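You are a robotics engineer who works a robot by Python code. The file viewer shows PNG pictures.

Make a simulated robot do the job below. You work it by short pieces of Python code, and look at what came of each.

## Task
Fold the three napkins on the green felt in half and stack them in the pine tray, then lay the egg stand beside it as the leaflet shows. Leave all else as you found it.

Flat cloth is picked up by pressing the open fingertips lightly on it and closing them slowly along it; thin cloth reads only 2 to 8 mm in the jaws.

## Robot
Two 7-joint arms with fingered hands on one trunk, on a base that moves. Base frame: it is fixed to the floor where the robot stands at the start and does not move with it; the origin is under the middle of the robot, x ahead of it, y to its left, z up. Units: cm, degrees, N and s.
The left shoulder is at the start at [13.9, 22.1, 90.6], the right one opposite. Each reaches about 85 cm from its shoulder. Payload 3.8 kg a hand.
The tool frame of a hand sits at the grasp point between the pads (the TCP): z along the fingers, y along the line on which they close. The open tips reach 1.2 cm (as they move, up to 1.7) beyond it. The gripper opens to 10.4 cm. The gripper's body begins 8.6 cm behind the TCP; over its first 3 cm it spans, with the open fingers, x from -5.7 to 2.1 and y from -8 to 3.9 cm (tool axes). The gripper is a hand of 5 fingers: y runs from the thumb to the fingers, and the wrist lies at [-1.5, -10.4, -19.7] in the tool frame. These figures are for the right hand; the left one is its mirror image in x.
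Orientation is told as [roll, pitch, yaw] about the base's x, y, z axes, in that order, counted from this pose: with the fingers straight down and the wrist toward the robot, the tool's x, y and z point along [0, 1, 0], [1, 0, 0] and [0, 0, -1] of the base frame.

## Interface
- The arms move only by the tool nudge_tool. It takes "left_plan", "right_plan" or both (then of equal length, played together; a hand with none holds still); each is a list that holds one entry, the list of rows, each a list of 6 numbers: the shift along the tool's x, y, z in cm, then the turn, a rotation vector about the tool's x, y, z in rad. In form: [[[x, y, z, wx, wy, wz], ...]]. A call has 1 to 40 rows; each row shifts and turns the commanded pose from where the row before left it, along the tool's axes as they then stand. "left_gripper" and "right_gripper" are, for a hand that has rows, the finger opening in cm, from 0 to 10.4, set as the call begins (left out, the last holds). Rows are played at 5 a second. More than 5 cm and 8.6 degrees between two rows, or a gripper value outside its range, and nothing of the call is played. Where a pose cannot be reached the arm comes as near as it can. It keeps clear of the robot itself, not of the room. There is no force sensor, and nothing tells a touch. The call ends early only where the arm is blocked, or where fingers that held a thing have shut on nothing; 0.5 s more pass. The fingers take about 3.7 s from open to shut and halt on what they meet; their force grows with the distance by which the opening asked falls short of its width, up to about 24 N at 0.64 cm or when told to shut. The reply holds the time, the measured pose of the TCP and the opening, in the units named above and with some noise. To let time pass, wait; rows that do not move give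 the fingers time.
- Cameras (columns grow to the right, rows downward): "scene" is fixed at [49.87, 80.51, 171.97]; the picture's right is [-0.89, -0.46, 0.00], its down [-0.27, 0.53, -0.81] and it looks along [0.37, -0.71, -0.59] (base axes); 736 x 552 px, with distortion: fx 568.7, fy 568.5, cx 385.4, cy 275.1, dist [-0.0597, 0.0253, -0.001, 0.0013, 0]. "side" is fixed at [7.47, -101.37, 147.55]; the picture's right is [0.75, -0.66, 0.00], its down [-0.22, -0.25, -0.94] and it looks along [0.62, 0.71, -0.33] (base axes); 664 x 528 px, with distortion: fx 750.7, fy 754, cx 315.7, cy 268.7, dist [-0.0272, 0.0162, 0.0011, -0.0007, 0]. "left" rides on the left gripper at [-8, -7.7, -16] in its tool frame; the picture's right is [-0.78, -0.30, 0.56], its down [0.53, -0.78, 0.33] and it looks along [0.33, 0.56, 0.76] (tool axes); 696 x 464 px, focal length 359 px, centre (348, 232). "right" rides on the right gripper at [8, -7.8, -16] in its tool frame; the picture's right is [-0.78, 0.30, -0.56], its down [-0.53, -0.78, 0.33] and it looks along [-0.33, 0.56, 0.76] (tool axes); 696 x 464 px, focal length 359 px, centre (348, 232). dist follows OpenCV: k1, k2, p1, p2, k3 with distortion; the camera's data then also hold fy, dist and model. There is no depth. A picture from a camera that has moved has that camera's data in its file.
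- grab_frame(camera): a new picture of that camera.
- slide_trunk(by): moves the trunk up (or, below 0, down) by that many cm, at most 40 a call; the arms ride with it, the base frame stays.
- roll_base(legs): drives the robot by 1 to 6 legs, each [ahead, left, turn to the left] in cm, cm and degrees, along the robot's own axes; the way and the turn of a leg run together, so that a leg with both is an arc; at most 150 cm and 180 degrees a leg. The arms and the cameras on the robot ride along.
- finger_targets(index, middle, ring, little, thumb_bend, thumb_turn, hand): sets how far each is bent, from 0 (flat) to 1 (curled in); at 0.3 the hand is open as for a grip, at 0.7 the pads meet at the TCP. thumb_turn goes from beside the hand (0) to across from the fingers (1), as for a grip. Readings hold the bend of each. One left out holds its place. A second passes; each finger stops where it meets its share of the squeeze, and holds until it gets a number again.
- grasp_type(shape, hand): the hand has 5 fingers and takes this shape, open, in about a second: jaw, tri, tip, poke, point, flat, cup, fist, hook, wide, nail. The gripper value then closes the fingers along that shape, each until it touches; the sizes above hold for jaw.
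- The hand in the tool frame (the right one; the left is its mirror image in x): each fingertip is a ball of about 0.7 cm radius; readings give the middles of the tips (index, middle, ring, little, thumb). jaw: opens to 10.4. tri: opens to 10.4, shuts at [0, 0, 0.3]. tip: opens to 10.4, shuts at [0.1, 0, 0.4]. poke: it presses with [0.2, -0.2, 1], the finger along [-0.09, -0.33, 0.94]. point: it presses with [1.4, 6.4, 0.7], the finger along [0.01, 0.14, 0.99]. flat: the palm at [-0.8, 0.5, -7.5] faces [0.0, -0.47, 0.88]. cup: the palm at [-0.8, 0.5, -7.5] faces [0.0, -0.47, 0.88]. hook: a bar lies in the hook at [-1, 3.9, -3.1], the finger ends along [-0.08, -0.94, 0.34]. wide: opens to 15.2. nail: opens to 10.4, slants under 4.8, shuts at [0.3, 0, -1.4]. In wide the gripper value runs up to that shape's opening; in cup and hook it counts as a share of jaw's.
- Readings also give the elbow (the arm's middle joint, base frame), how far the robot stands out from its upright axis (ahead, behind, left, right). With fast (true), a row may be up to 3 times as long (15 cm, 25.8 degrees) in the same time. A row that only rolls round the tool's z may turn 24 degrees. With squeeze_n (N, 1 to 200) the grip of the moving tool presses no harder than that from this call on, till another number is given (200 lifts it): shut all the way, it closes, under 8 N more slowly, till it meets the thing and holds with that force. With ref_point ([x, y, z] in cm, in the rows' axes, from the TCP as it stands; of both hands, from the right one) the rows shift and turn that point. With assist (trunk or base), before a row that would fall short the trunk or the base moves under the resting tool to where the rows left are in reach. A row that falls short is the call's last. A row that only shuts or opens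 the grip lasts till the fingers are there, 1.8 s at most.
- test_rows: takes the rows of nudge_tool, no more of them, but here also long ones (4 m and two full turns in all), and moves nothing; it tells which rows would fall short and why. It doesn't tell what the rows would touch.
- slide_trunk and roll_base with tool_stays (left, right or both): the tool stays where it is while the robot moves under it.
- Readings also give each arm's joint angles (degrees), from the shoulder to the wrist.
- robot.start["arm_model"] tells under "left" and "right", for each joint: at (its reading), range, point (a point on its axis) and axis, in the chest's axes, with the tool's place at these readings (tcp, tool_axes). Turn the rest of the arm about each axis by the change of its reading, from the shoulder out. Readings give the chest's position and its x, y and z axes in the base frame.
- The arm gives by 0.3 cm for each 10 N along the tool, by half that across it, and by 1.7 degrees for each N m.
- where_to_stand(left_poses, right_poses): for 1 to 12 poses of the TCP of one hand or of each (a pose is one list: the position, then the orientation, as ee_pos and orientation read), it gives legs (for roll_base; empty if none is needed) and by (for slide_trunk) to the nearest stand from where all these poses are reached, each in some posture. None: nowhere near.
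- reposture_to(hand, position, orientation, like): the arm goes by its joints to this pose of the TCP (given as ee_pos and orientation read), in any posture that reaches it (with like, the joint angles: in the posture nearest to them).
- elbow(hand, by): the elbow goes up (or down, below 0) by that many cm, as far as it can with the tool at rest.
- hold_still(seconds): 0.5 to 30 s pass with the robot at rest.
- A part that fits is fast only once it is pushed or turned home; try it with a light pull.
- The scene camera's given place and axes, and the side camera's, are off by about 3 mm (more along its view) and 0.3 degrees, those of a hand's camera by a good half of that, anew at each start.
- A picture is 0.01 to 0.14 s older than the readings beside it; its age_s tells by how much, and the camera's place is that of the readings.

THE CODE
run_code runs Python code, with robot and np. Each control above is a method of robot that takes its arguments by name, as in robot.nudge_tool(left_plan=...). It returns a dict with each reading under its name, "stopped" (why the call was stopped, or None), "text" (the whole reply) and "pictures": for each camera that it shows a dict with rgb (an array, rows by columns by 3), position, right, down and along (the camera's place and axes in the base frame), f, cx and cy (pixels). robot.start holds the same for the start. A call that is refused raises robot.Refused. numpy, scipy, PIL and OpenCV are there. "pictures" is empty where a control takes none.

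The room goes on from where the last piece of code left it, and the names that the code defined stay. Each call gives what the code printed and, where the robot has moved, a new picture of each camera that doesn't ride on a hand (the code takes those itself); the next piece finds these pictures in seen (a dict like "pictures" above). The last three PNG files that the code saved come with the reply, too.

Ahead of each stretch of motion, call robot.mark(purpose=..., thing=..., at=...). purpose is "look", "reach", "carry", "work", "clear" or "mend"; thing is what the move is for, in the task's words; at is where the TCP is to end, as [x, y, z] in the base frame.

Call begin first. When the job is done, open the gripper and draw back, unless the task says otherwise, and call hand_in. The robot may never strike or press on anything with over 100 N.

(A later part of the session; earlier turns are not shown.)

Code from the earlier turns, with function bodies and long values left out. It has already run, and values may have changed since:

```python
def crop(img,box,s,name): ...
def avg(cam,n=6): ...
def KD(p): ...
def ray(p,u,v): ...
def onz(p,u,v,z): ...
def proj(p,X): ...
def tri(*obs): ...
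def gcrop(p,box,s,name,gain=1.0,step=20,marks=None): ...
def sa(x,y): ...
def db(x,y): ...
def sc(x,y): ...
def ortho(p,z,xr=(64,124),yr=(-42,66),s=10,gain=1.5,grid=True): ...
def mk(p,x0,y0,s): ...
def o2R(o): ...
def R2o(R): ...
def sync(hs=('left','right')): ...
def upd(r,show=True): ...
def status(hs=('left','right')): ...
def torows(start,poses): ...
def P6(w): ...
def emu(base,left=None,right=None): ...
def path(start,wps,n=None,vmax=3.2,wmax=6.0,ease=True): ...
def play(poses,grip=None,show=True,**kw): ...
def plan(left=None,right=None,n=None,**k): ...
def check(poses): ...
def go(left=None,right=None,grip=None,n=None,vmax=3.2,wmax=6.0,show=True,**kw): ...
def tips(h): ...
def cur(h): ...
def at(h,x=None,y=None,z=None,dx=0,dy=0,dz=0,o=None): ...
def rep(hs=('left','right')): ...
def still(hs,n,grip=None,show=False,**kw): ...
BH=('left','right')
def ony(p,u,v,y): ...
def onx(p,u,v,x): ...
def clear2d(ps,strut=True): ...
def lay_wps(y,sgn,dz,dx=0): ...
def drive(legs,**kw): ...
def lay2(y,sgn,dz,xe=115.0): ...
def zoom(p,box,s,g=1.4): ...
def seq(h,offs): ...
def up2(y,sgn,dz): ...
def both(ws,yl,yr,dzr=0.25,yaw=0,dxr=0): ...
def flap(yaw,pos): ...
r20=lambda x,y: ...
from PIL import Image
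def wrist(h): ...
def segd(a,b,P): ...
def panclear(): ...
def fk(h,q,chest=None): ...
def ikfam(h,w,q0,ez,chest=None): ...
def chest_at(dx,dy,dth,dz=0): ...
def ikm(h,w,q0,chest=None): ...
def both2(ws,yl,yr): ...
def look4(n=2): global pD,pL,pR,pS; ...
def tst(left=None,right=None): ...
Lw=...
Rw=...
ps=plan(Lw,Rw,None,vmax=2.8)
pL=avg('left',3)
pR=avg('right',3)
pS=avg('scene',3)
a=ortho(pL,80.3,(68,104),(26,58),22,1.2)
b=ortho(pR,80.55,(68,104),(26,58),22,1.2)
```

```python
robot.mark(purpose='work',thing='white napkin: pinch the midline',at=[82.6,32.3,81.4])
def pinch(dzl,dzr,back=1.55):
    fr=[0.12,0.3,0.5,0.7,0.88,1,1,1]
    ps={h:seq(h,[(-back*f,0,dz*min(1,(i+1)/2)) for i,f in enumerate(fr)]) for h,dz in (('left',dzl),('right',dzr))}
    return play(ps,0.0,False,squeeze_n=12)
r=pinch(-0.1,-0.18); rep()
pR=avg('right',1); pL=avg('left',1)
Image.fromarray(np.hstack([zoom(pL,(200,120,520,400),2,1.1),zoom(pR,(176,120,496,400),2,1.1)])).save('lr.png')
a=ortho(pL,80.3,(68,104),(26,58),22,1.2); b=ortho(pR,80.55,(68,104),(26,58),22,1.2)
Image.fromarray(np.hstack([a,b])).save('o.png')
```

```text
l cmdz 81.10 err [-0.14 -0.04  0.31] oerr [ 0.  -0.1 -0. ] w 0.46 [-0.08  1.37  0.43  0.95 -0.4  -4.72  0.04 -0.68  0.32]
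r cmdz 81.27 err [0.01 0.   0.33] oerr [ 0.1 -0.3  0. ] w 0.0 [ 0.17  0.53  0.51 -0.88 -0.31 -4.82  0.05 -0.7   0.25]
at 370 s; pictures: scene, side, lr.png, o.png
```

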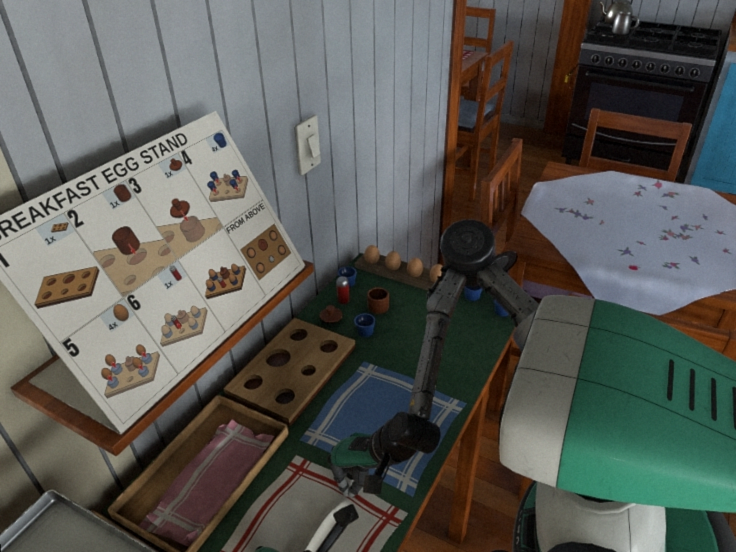

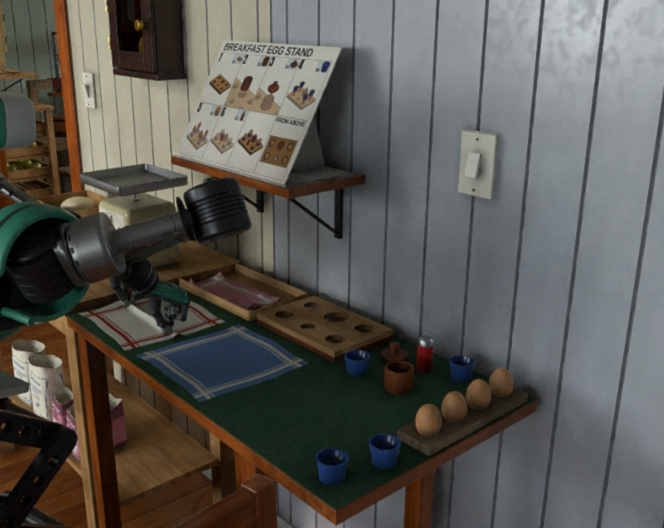

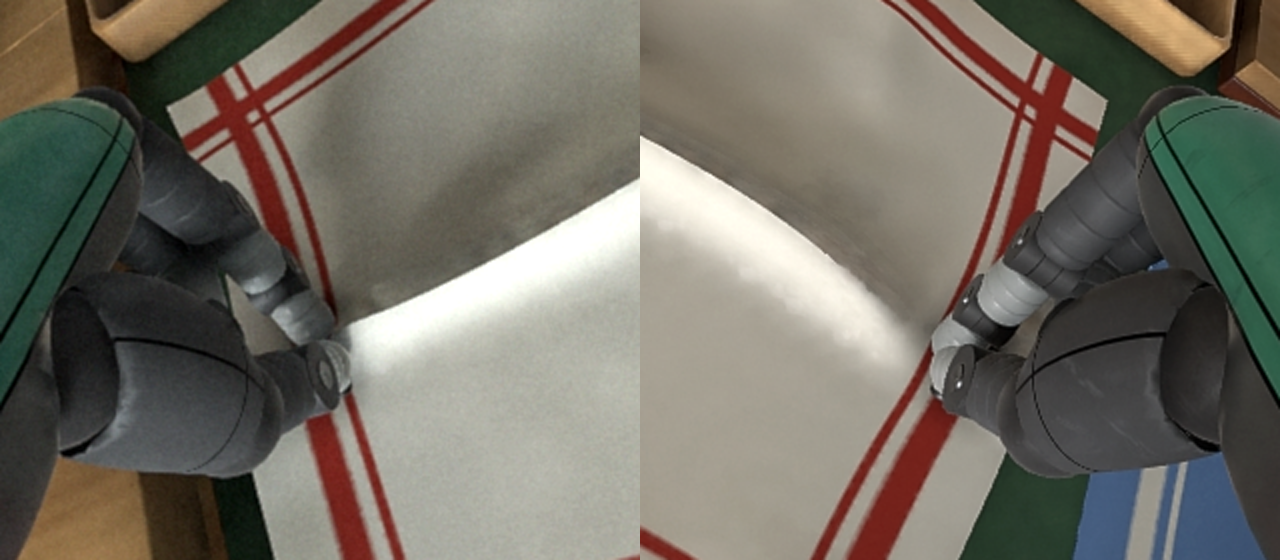

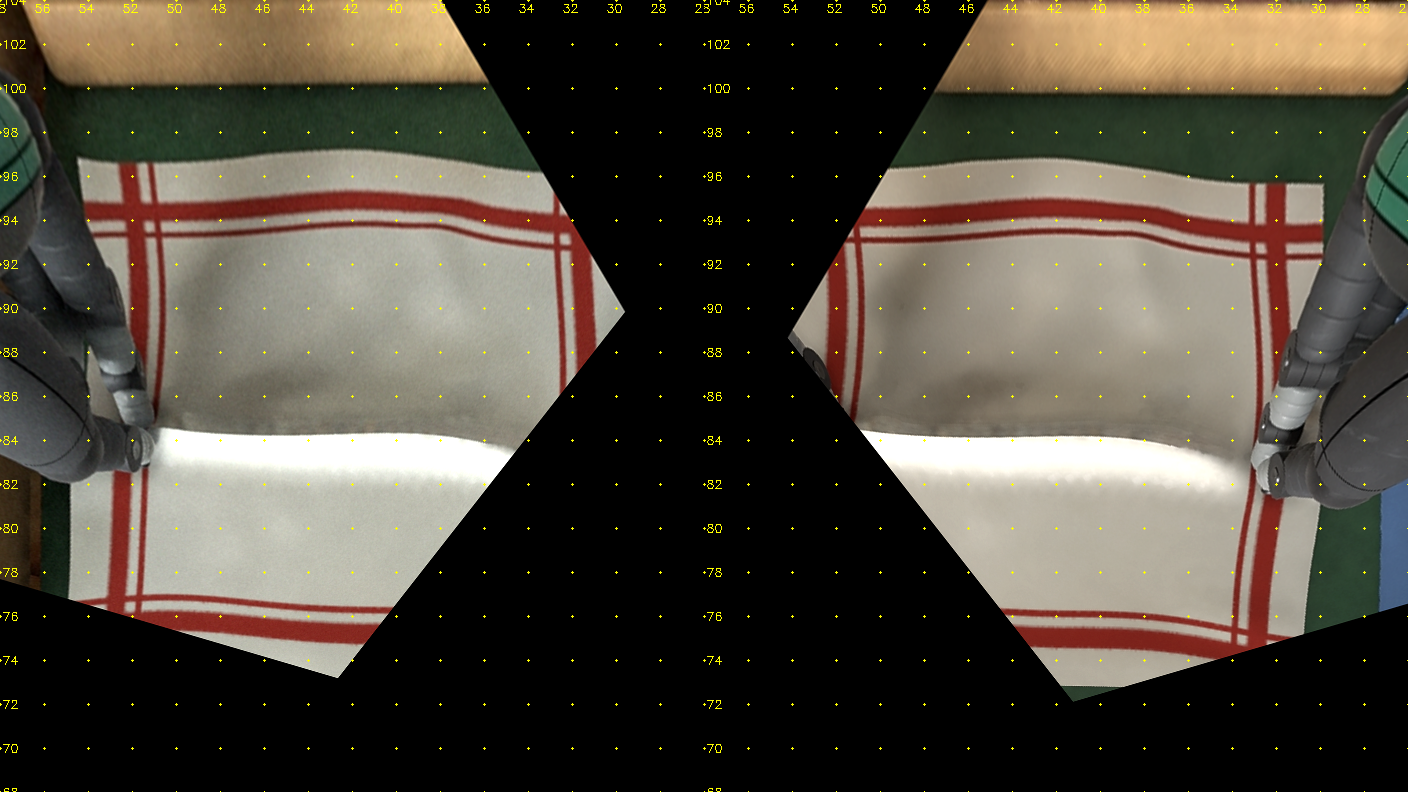

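```python
robot.mark(purpose='carry',thing='white napkin',at=[82.6,32.4,83.3])
r=go(left=[at('left',z=83.0)],right=[at('right',z=83.25,dy=0.1)],n=3,show=False); rep()
pR=avg('right',2); pL=avg('left',2); pD=avg('side',3)
Image.fromarray(np.hstack([zoom(pL,(200,120,520,400),2,1.1),zoom(pR,(176,120,496,400),2,1.1)])).save('lr.png')
a=ortho(pL,80.3,(68,104),(26,58),22,1.2); b=ortho(pR,80.55,(68,104),(26,58),22,1.2)
Image.fromarray(np.hstack([a,b])).save('o.png')
gcrop(pD,(70,270,240,360),6,'d.png',1.5,20)
```

```text
l cmdz 83.00 err [-0.02 -0.02 -0.03] oerr [ 0.  0. -0.] w 0.34 [-0.09  0.94  0.35  0.85 -0.15 -5.89  0.05 -0.42  0.26]
r cmdz 83.25 err [ 0.01  0.02 -0.06] oerr [-0.  -0.1  0. ] w 0.0 [ 0.41  0.23  0.44 -0.99 -0.25 -5.9  -0.13 -0.52  0.2 ]
at 375 s; pictures: scene, side, lr.png, o.png, d.png
```

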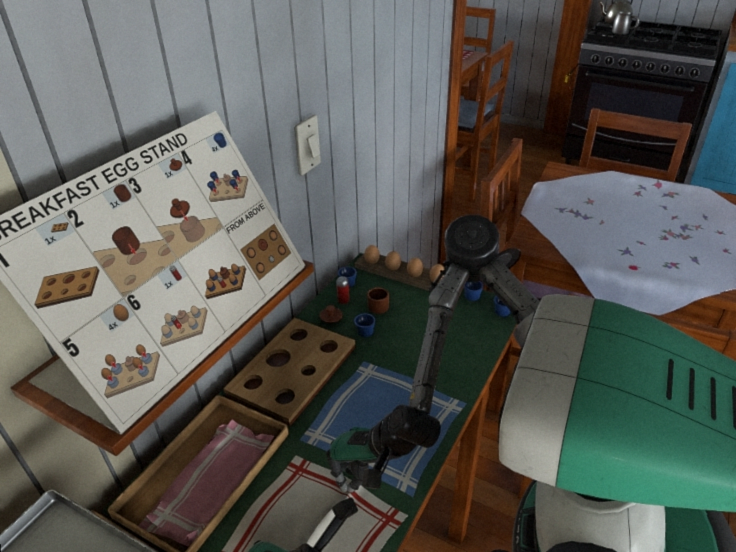

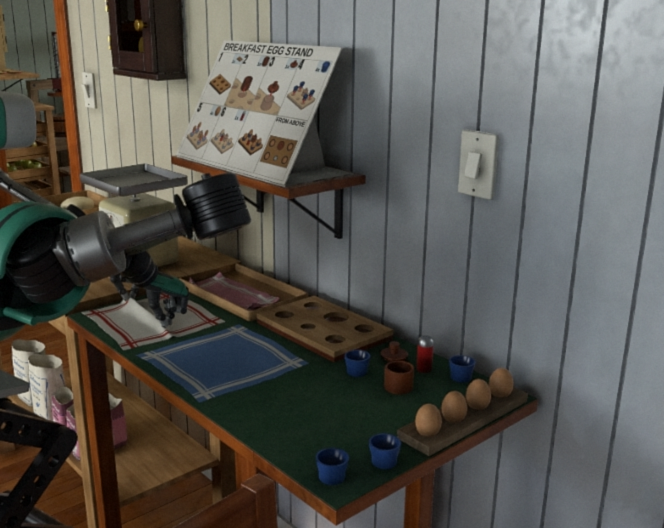

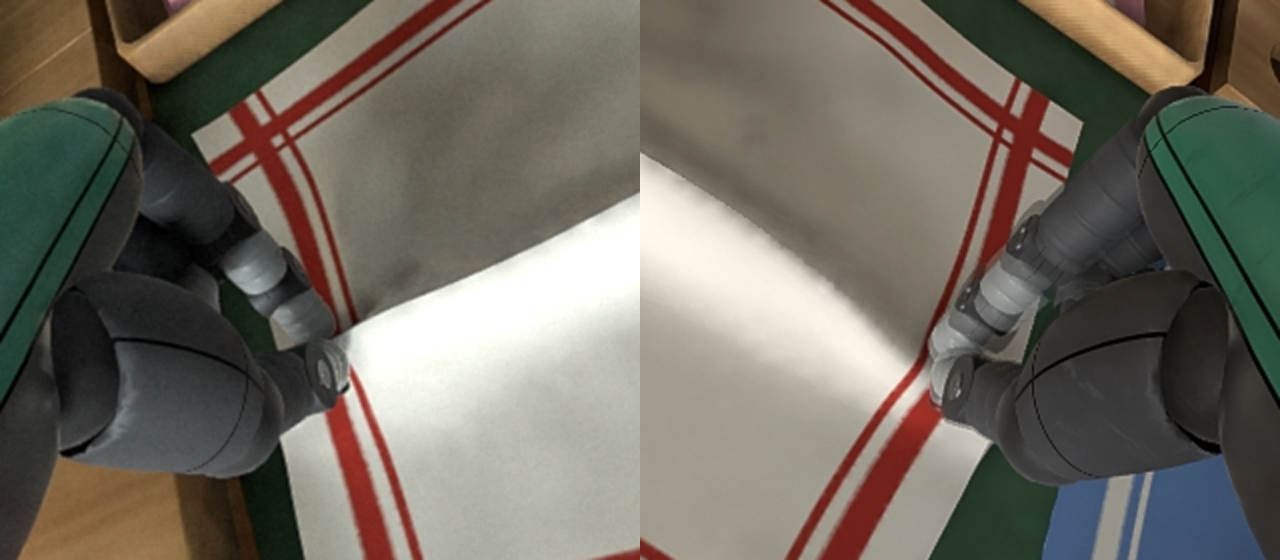

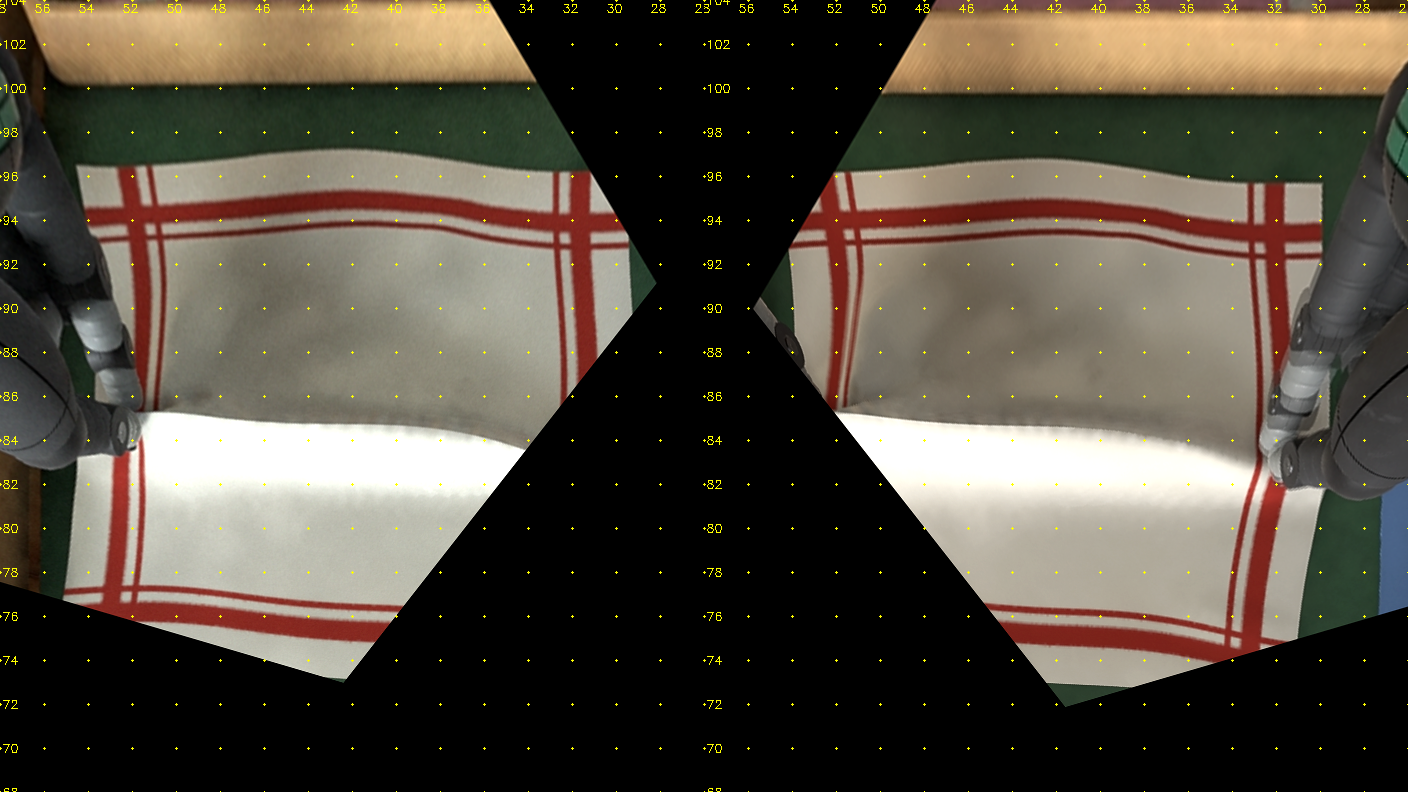

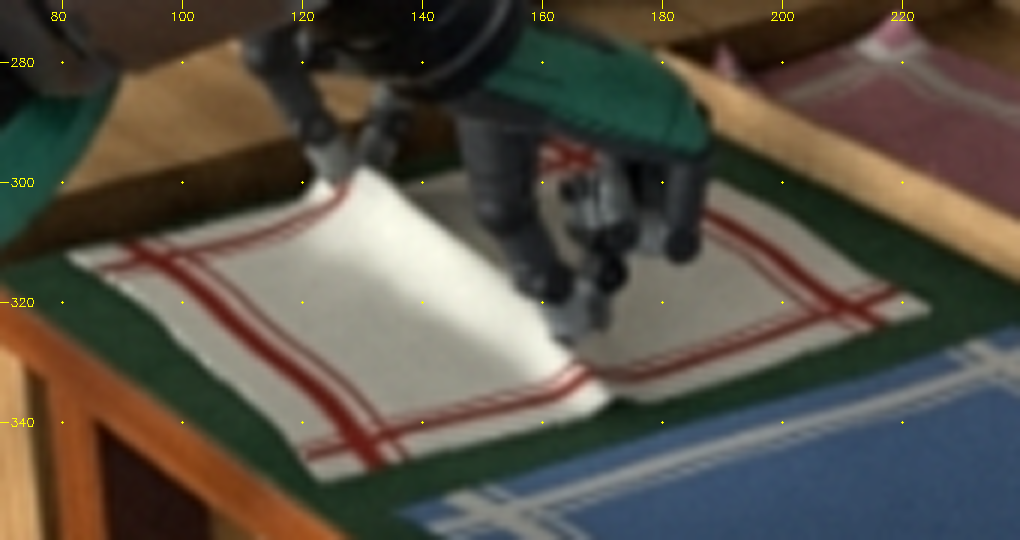

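```python
robot.mark(purpose='mend',thing='white napkin: pinch the ridge again with the right hand',at=[82.8,32.6,81.4])
r=play({'right':seq('right',[(0.05,0.05,0),(0.1,0.1,0),(0.15,0.15,0),(0.2,0.2,-0.1),(0.2,0.2,-0.3),(0.2,0.2,-0.8),(0.2,0.2,-1.4),(0.2,0.2,-1.8),(0.2,0.2,-1.9)])},3.9,False); rep()
pR=avg('right',1); a=zoom(pR,(176,120,496,400),2,1.1)
ps={'right':seq('right',[(-0.05,0,0),(-0.1,0,0),(-0.15,0,0),(-0.2,0,0),(-0.25,0,0.0),(-0.3,0,0.02),(-0.3,0,0.05),(-0.3,0,0.1),(-0.3,0,0.1)])}
r=play(ps,0.0,False,squeeze_n=12); rep()
pR=avg('right',1)
Image.fromarray(np.hstack([a,zoom(pR,(176,120,496,400),2,1.1)])).save('lr.png')
Image.fromarray(ortho(pR,80.55,(68,104),(26,58),22,1.2)).save('o.png')
```

```text
l cmdz 83.00 err [-0.07 -0.03  0.  ] oerr [ 0.1 -0.1 -0. ] w 0.34 [-0.05  1.06  0.32  0.85 -0.15 -5.89  0.06 -0.38  0.17]
r cmdz 81.35 err [0.02 0.03 0.24] oerr [-0.  -0.1  0.1] w 3.91 [ 0.    2.72  0.37 -0.98 -0.33 -4.73  0.02 -2.72  0.31]
l cmdz 83.00 err [-0.05 -0.03 -0.02] oerr [ 0.1  0.  -0. ] w 0.34 [-0.05  1.06  0.32  0.85 -0.15 -5.89  0.06 -0.38  0.17]
r cmdz 81.45 err [0.09 0.09 0.09] oerr [ 0.1 -0.2  0. ] w 0.0 [ 0.31 -0.25  0.23 -0.92 -0.18 -5.87 -0.01 -1.53  0.32]
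at 383 s; pictures: scene, side, lr.png, o.png
```

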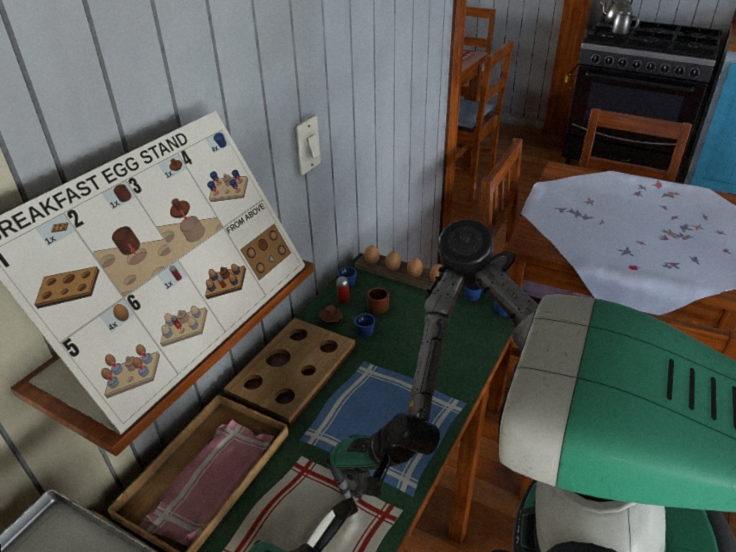

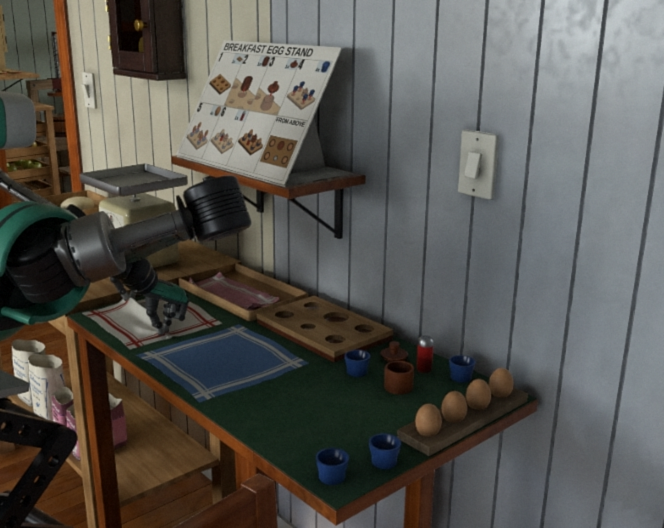

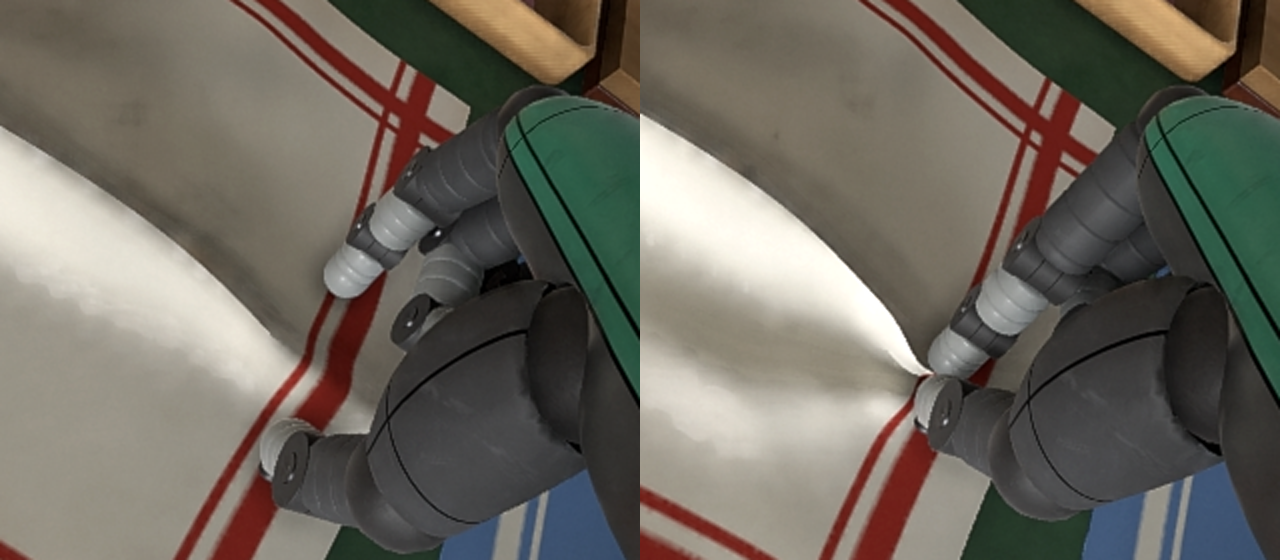

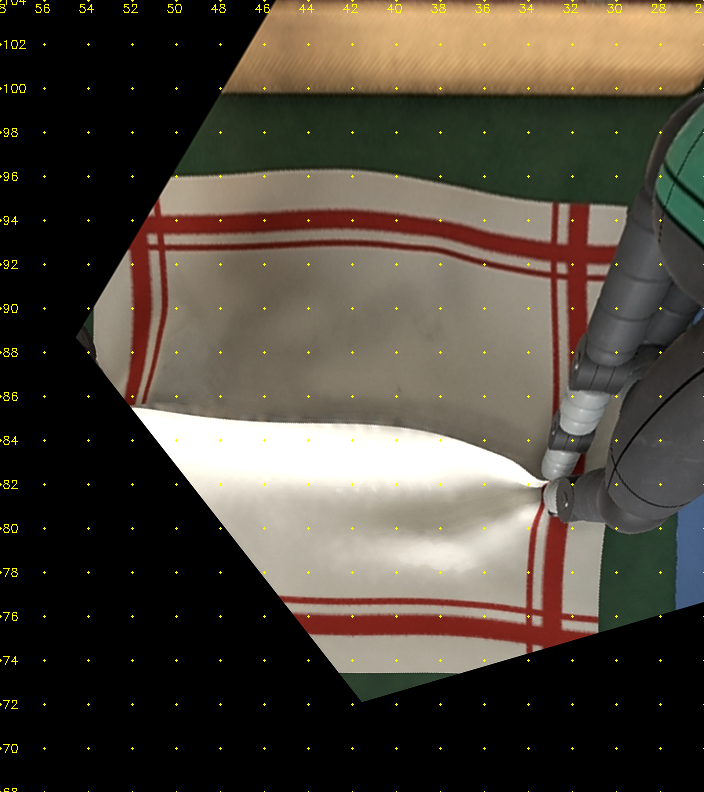

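```python
r=play({'right':seq('right',[(0.0,0,0.2),(0.1,0,0.6),(0.3,0,1.0),(0.6,0,1.2),(0.9,0,1.3),(1.2,0,1.3),(1.4,0,1.2),(1.5,0,1.0)])},3.9,False); rep()
pR=avg('right',2); pD=avg('side',3); pL=avg('left',2)
a=ortho(pL,80.3,(68,104),(26,58),22,1.2); b=ortho(pR,80.55,(68,104),(26,58),22,1.2)
Image.fromarray(np.hstack([a,b])).save('o.png')
gcrop(pD,(70,270,240,360),6,'d.png',1.5,20); print(tips('right')[[0,4]])
```

```text
l cmdz 83.00 err [-0.03 -0.03 -0.03] oerr [ 0.1  0.  -0. ] w 0.34 [-0.05  1.06  0.32  0.85 -0.15 -5.89  0.06 -0.38  0.17]
r cmdz 82.45 err [ 0.05  0.   -0.08] oerr [-0.  -0.1  0. ] w 3.72 [-0.01  2.59  0.44 -0.91 -0.44 -4.8   0.   -2.78  0.26]
[[86.65 32.64 82.  ]
 [81.28 32.63 82.03]]
at 388 s; pictures: scene, side, o.png, d.png
```

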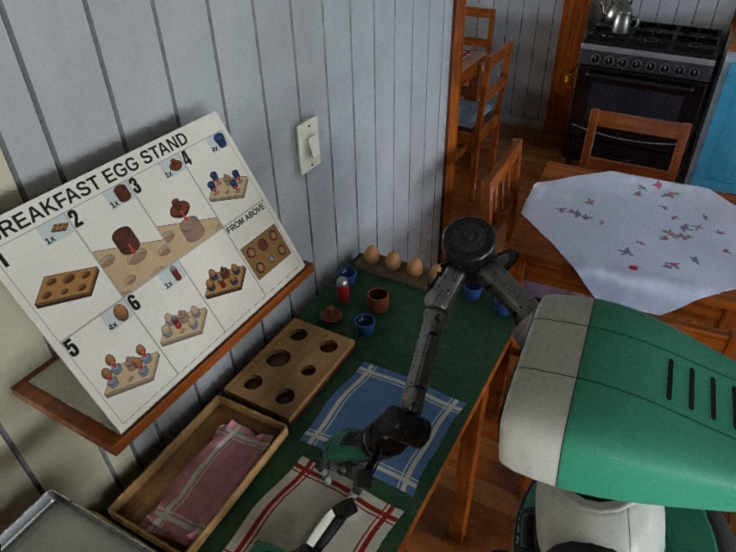

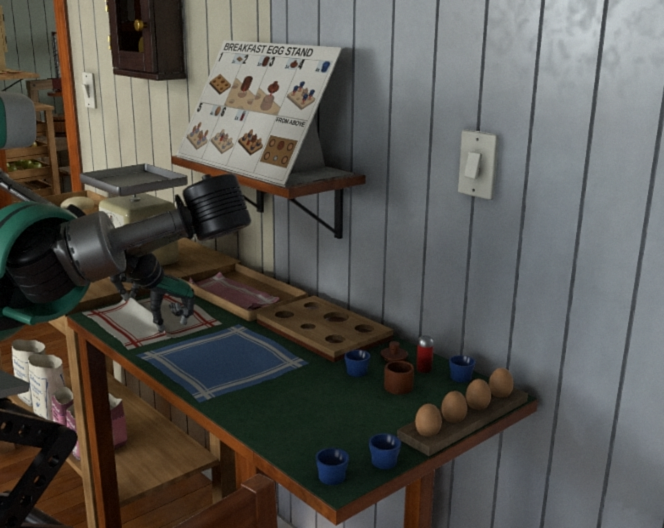

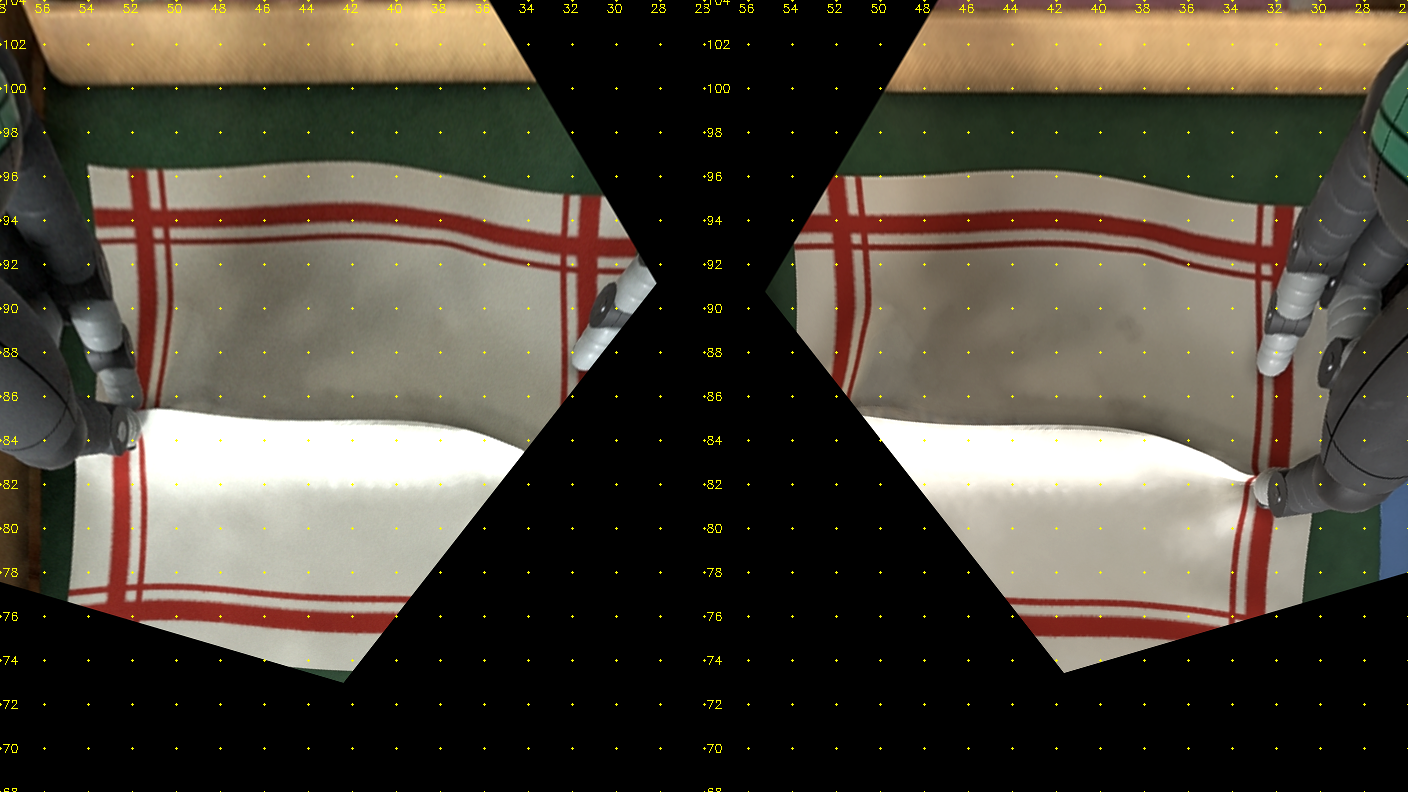

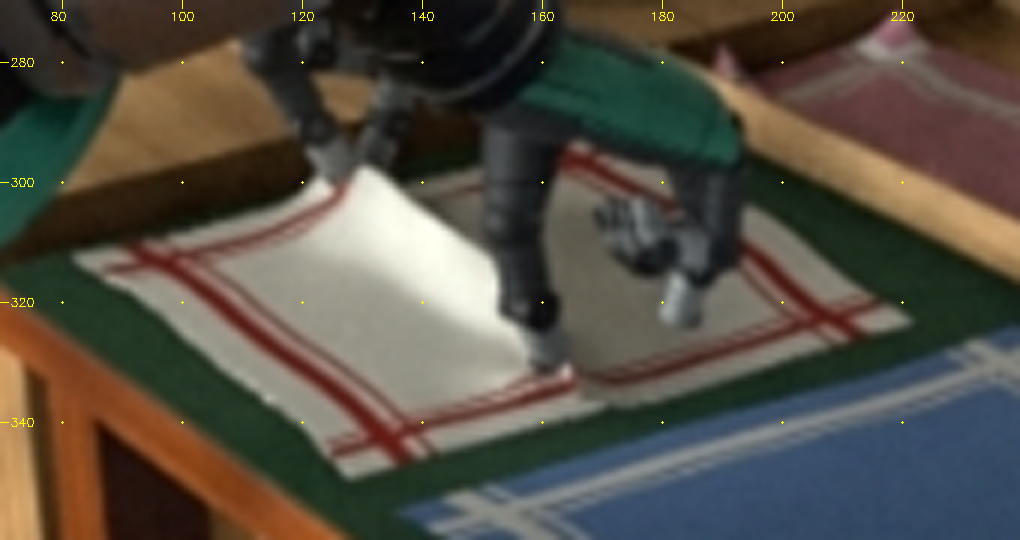

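```python
r=go(right=[[83.75,32.6,81.35,6,-0.3,0]],n=3,show=False); rep(['right'])
fr=[0.1,0.25,0.42,0.6,0.77,0.92,1,1,1]
ps={'right':seq('right',[(-1.7*f,0,0.0 if i<7 else 0.06) for i,f in enumerate(fr)])}
r=play(ps,0.0,False,squeeze_n=12); rep(); print(tips('right')[[0,4]])
pR=avg('right',2); pD=avg('side',3)
Image.fromarray(np.hstack([zoom(pR,(176,120,496,400),2.5,1.1),ortho(pR,80.55,(68,103),(26,58),20,1.2)])).save('o.png')
gcrop(pD,(70,270,240,360),6,'d.png',1.5,20)
```

```text
r cmdz 81.35 err [0.04 0.02 0.21] oerr [-0.1 -0.   0. ] w 3.76 [-0.01  2.59  0.44 -0.91 -0.44 -4.8   0.05 -2.71  0.33]
l cmdz 83.00 err [-0.06 -0.04 -0.03] oerr [ 0.1  0.  -0. ] w 0.34 [-0.05  1.06  0.32  0.85 -0.15 -5.89  0.06 -0.38  0.17]
r cmdz 81.41 err [0.08 0.   0.14] oerr [-0.2 -0.   0. ] w 0.0 [ 0.64  0.18  0.3  -0.86 -0.35 -4.99 -0.01 -0.55  0.25]
[[82.31 33.27 81.32]
 [81.58 32.62 81.3 ]]
at 391 s; pictures: scene, side, o.png, d.png
```

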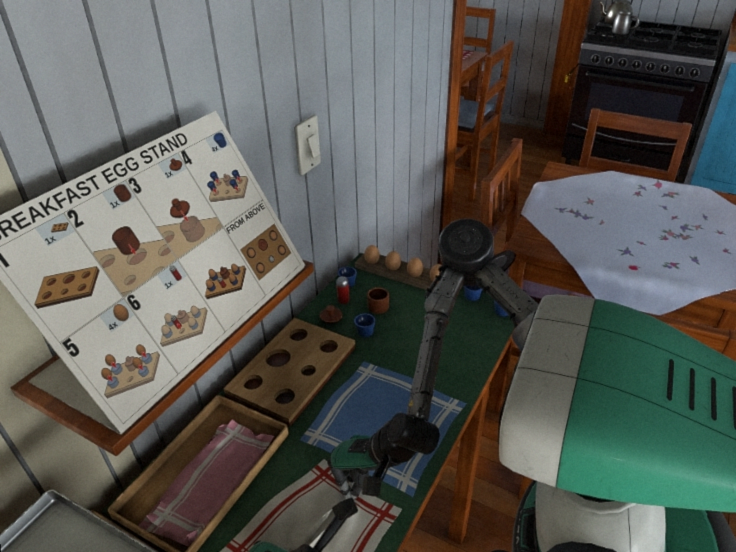

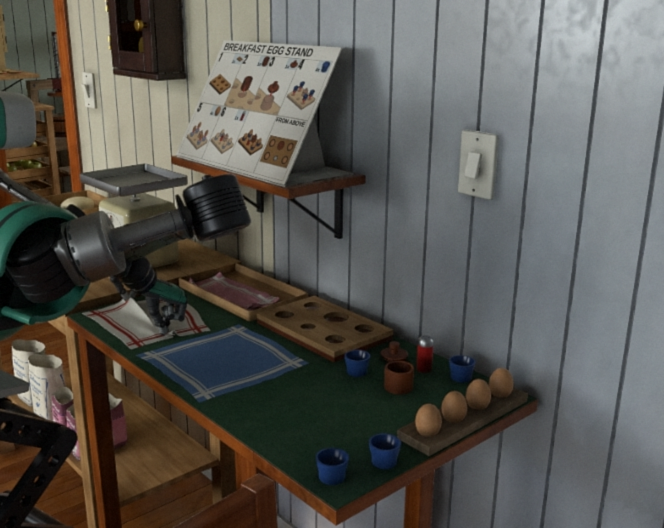

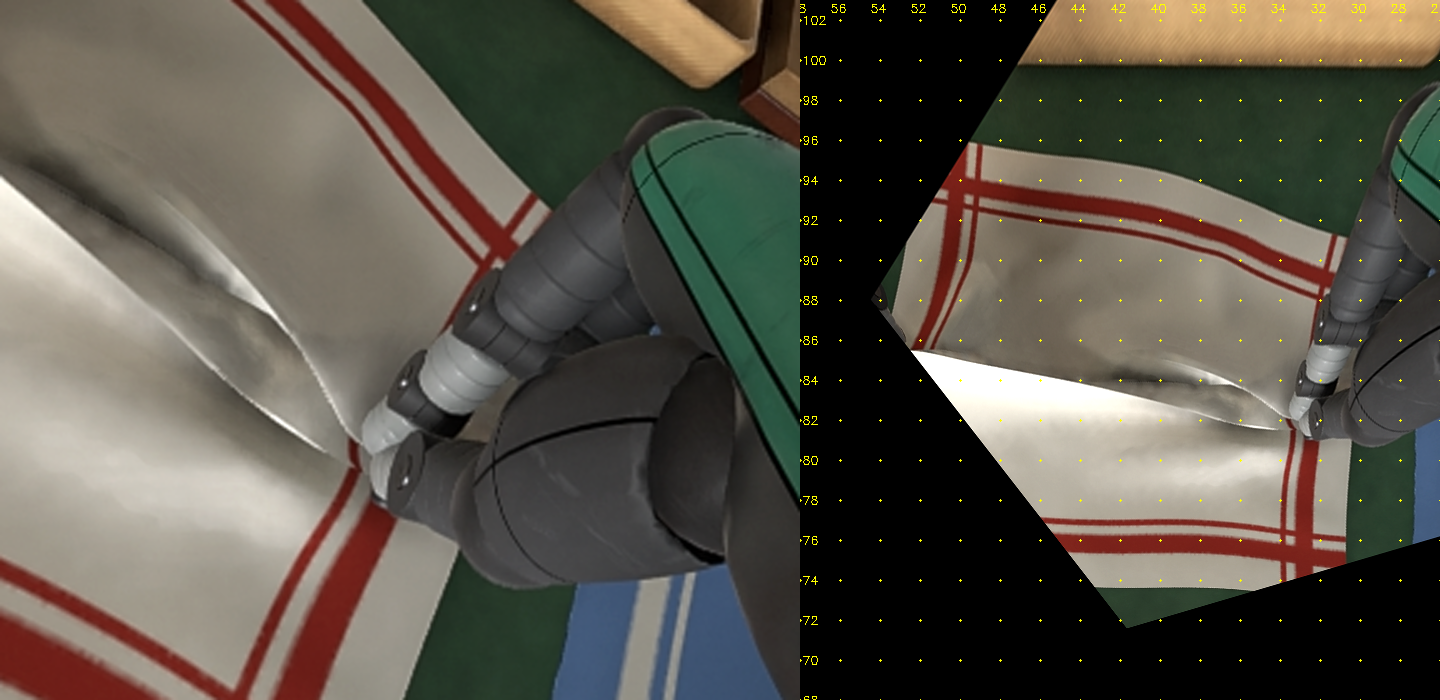

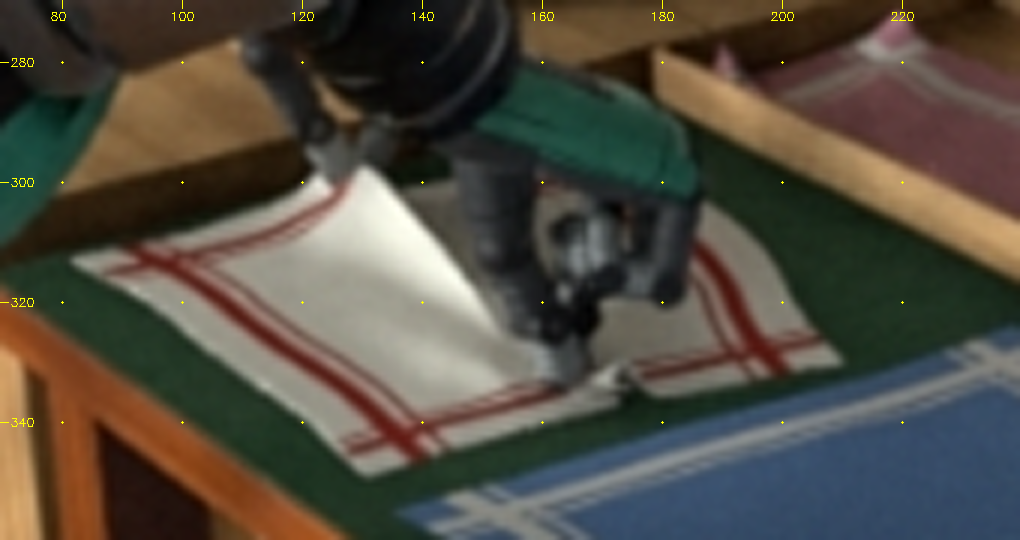

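```python
r=go(right=[at('right',z=83.4,dx=0.3)],n=3,show=False); rep(); print(tips('right')[[0,4]])
pR=avg('right',2); pD=avg('side',3); pL=avg('left',2)
Image.fromarray(np.hstack([zoom(pR,(176,120,496,400),2.5,1.1),ortho(pR,80.55,(68,103),(26,58),20,1.2)])).save('o.png')
gcrop(pD,(70,270,240,360),6,'d.png',1.5,20)
Image.fromarray(zoom(pL,(200,0,696,464),1.8,1.1)).save('l.png')
```

```text
l cmdz 83.00 err [-0.03 -0.03 -0.02] oerr [ 0.1  0.  -0. ] w 0.34 [-0.05  1.06  0.32  0.85 -0.15 -5.89  0.06 -0.38  0.17]
r cmdz 83.40 err [ 0.04 -0.04  0.01] oerr [-0.2  0.1  0. ] w 0.0 [ 0.13  0.2   0.39 -0.91 -0.26 -5.85 -0.41 -0.54  0.39]
[[82.59 32.73 83.04]
 [81.85 32.19 82.98]]
at 396 s; pictures: scene, side, o.png, d.png, l.png
```

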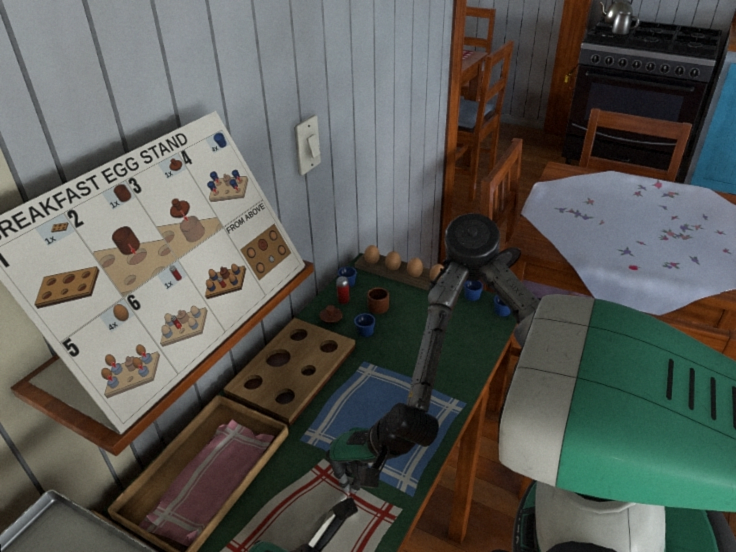

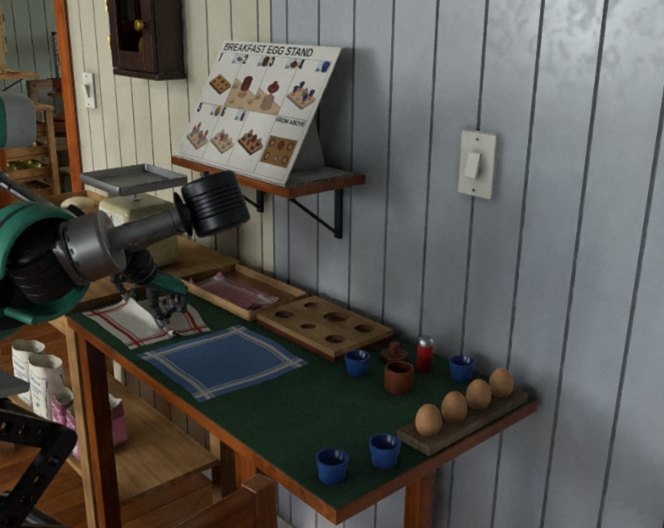

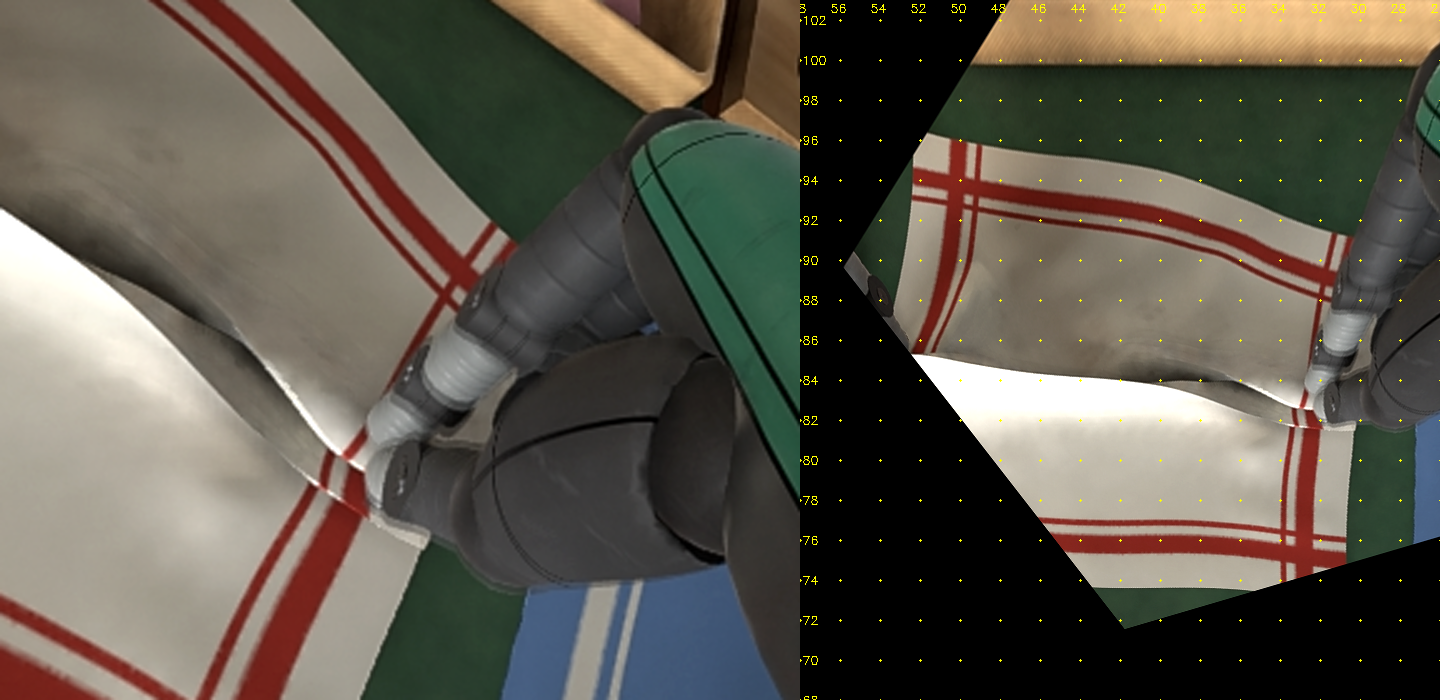

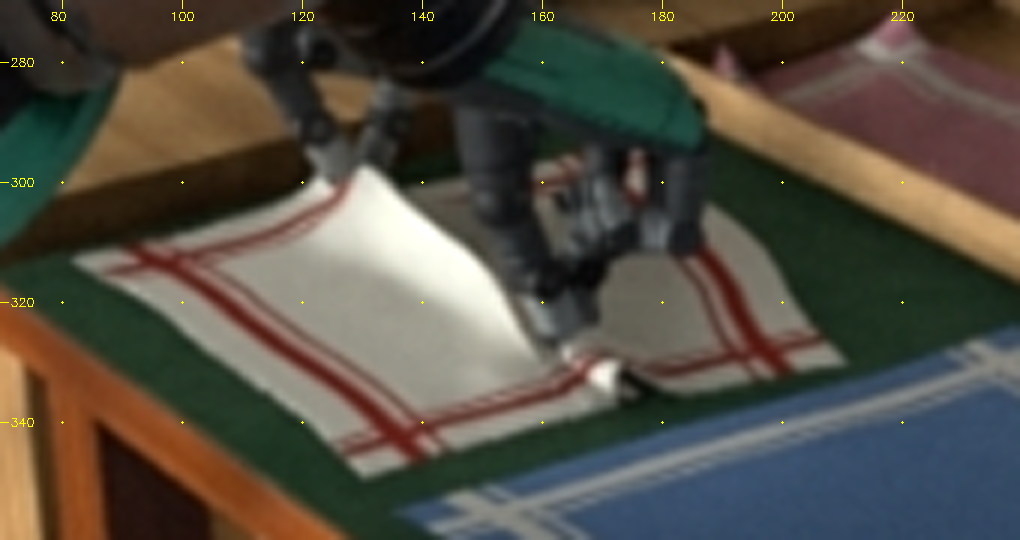

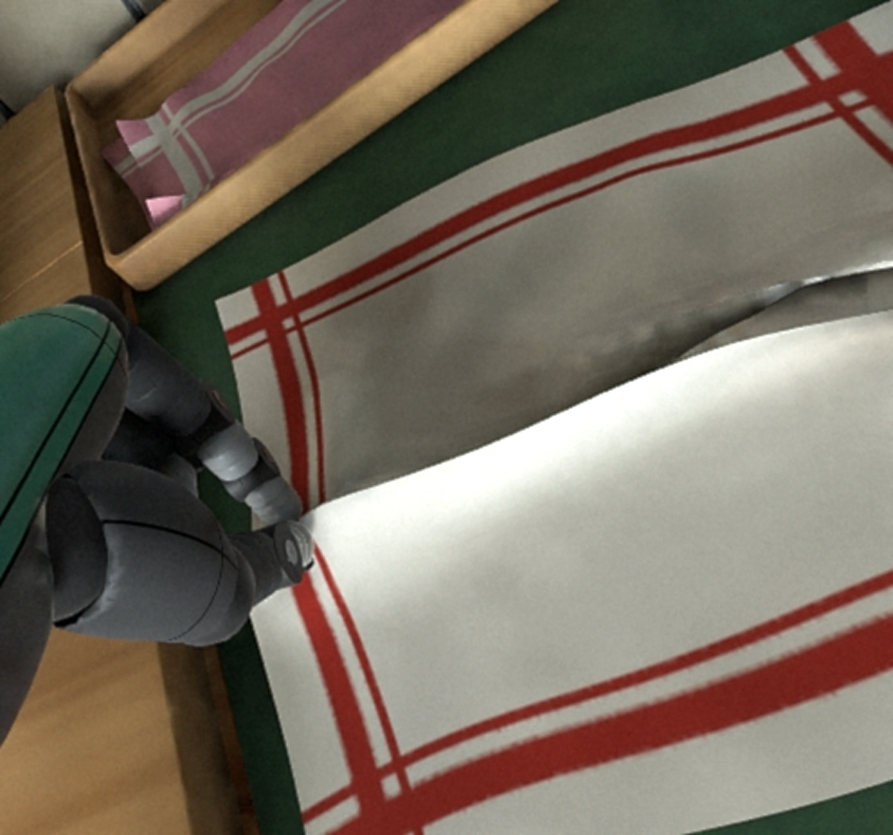

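```python
robot.mark(purpose='mend',thing='white napkin: spread the pleat',at=[84.7,32.4,81.45])
r=play({'right':seq('right',[(0,0,0),(0,0,0),(0,-0.05,-0.1),(-0.05,-0.1,-0.4),(-0.1,-0.2,-1.0),(-0.1,-0.2,-1.6),(-0.1,-0.2,-1.95)])},2.5,False); rep(['right']); print(tips('right')[[0,4]])
fr=[0.08,0.2,0.32,0.45,0.58,0.7,0.82,0.93,1,1]
r=play({'right':seq('right',[(2.45*f,0,-0.05*f) for f in fr])},7.4,False); rep(); print(tips('right')[[0,4]])
pR=avg('right',2); pD=avg('side',3); pL=avg('left',2)
Image.fromarray(np.hstack([zoom(pR,(176,120,496,400),2.5,1.1),ortho(pR,80.55,(68,103),(26,58),20,1.2)])).save('o.png')
gcrop(pD,(70,270,240,360),6,'d.png',1.5,20)
```

```text
r cmdz 81.45 err [0.08 0.05 0.1 ] oerr [-0.2 -0.   0.1] w 2.62 [-0.03  2.13  0.38 -0.95 -0.39 -4.71  0.1  -1.95  0.31]
[[84.46 32.46 81.18]
 [80.38 32.58 81.24]]
l cmdz 83.00 err [-0.04 -0.03 -0.03] oerr [ 0.1  0.  -0. ] w 0.34 [-0.05  1.06  0.32  0.85 -0.15 -5.89  0.06 -0.38  0.17]
r cmdz 81.40 err [ 0.03  0.04 -0.01] oerr [-0.1 -0.   0. ] w 7.98 [ 0.03  4.71  0.49 -0.95 -0.39 -4.71 -0.01 -5.34  0.08]
[[89.44 32.52 80.93]
 [79.39 32.44 81.28]]
at 403 s; pictures: scene, side, o.png, d.png
```

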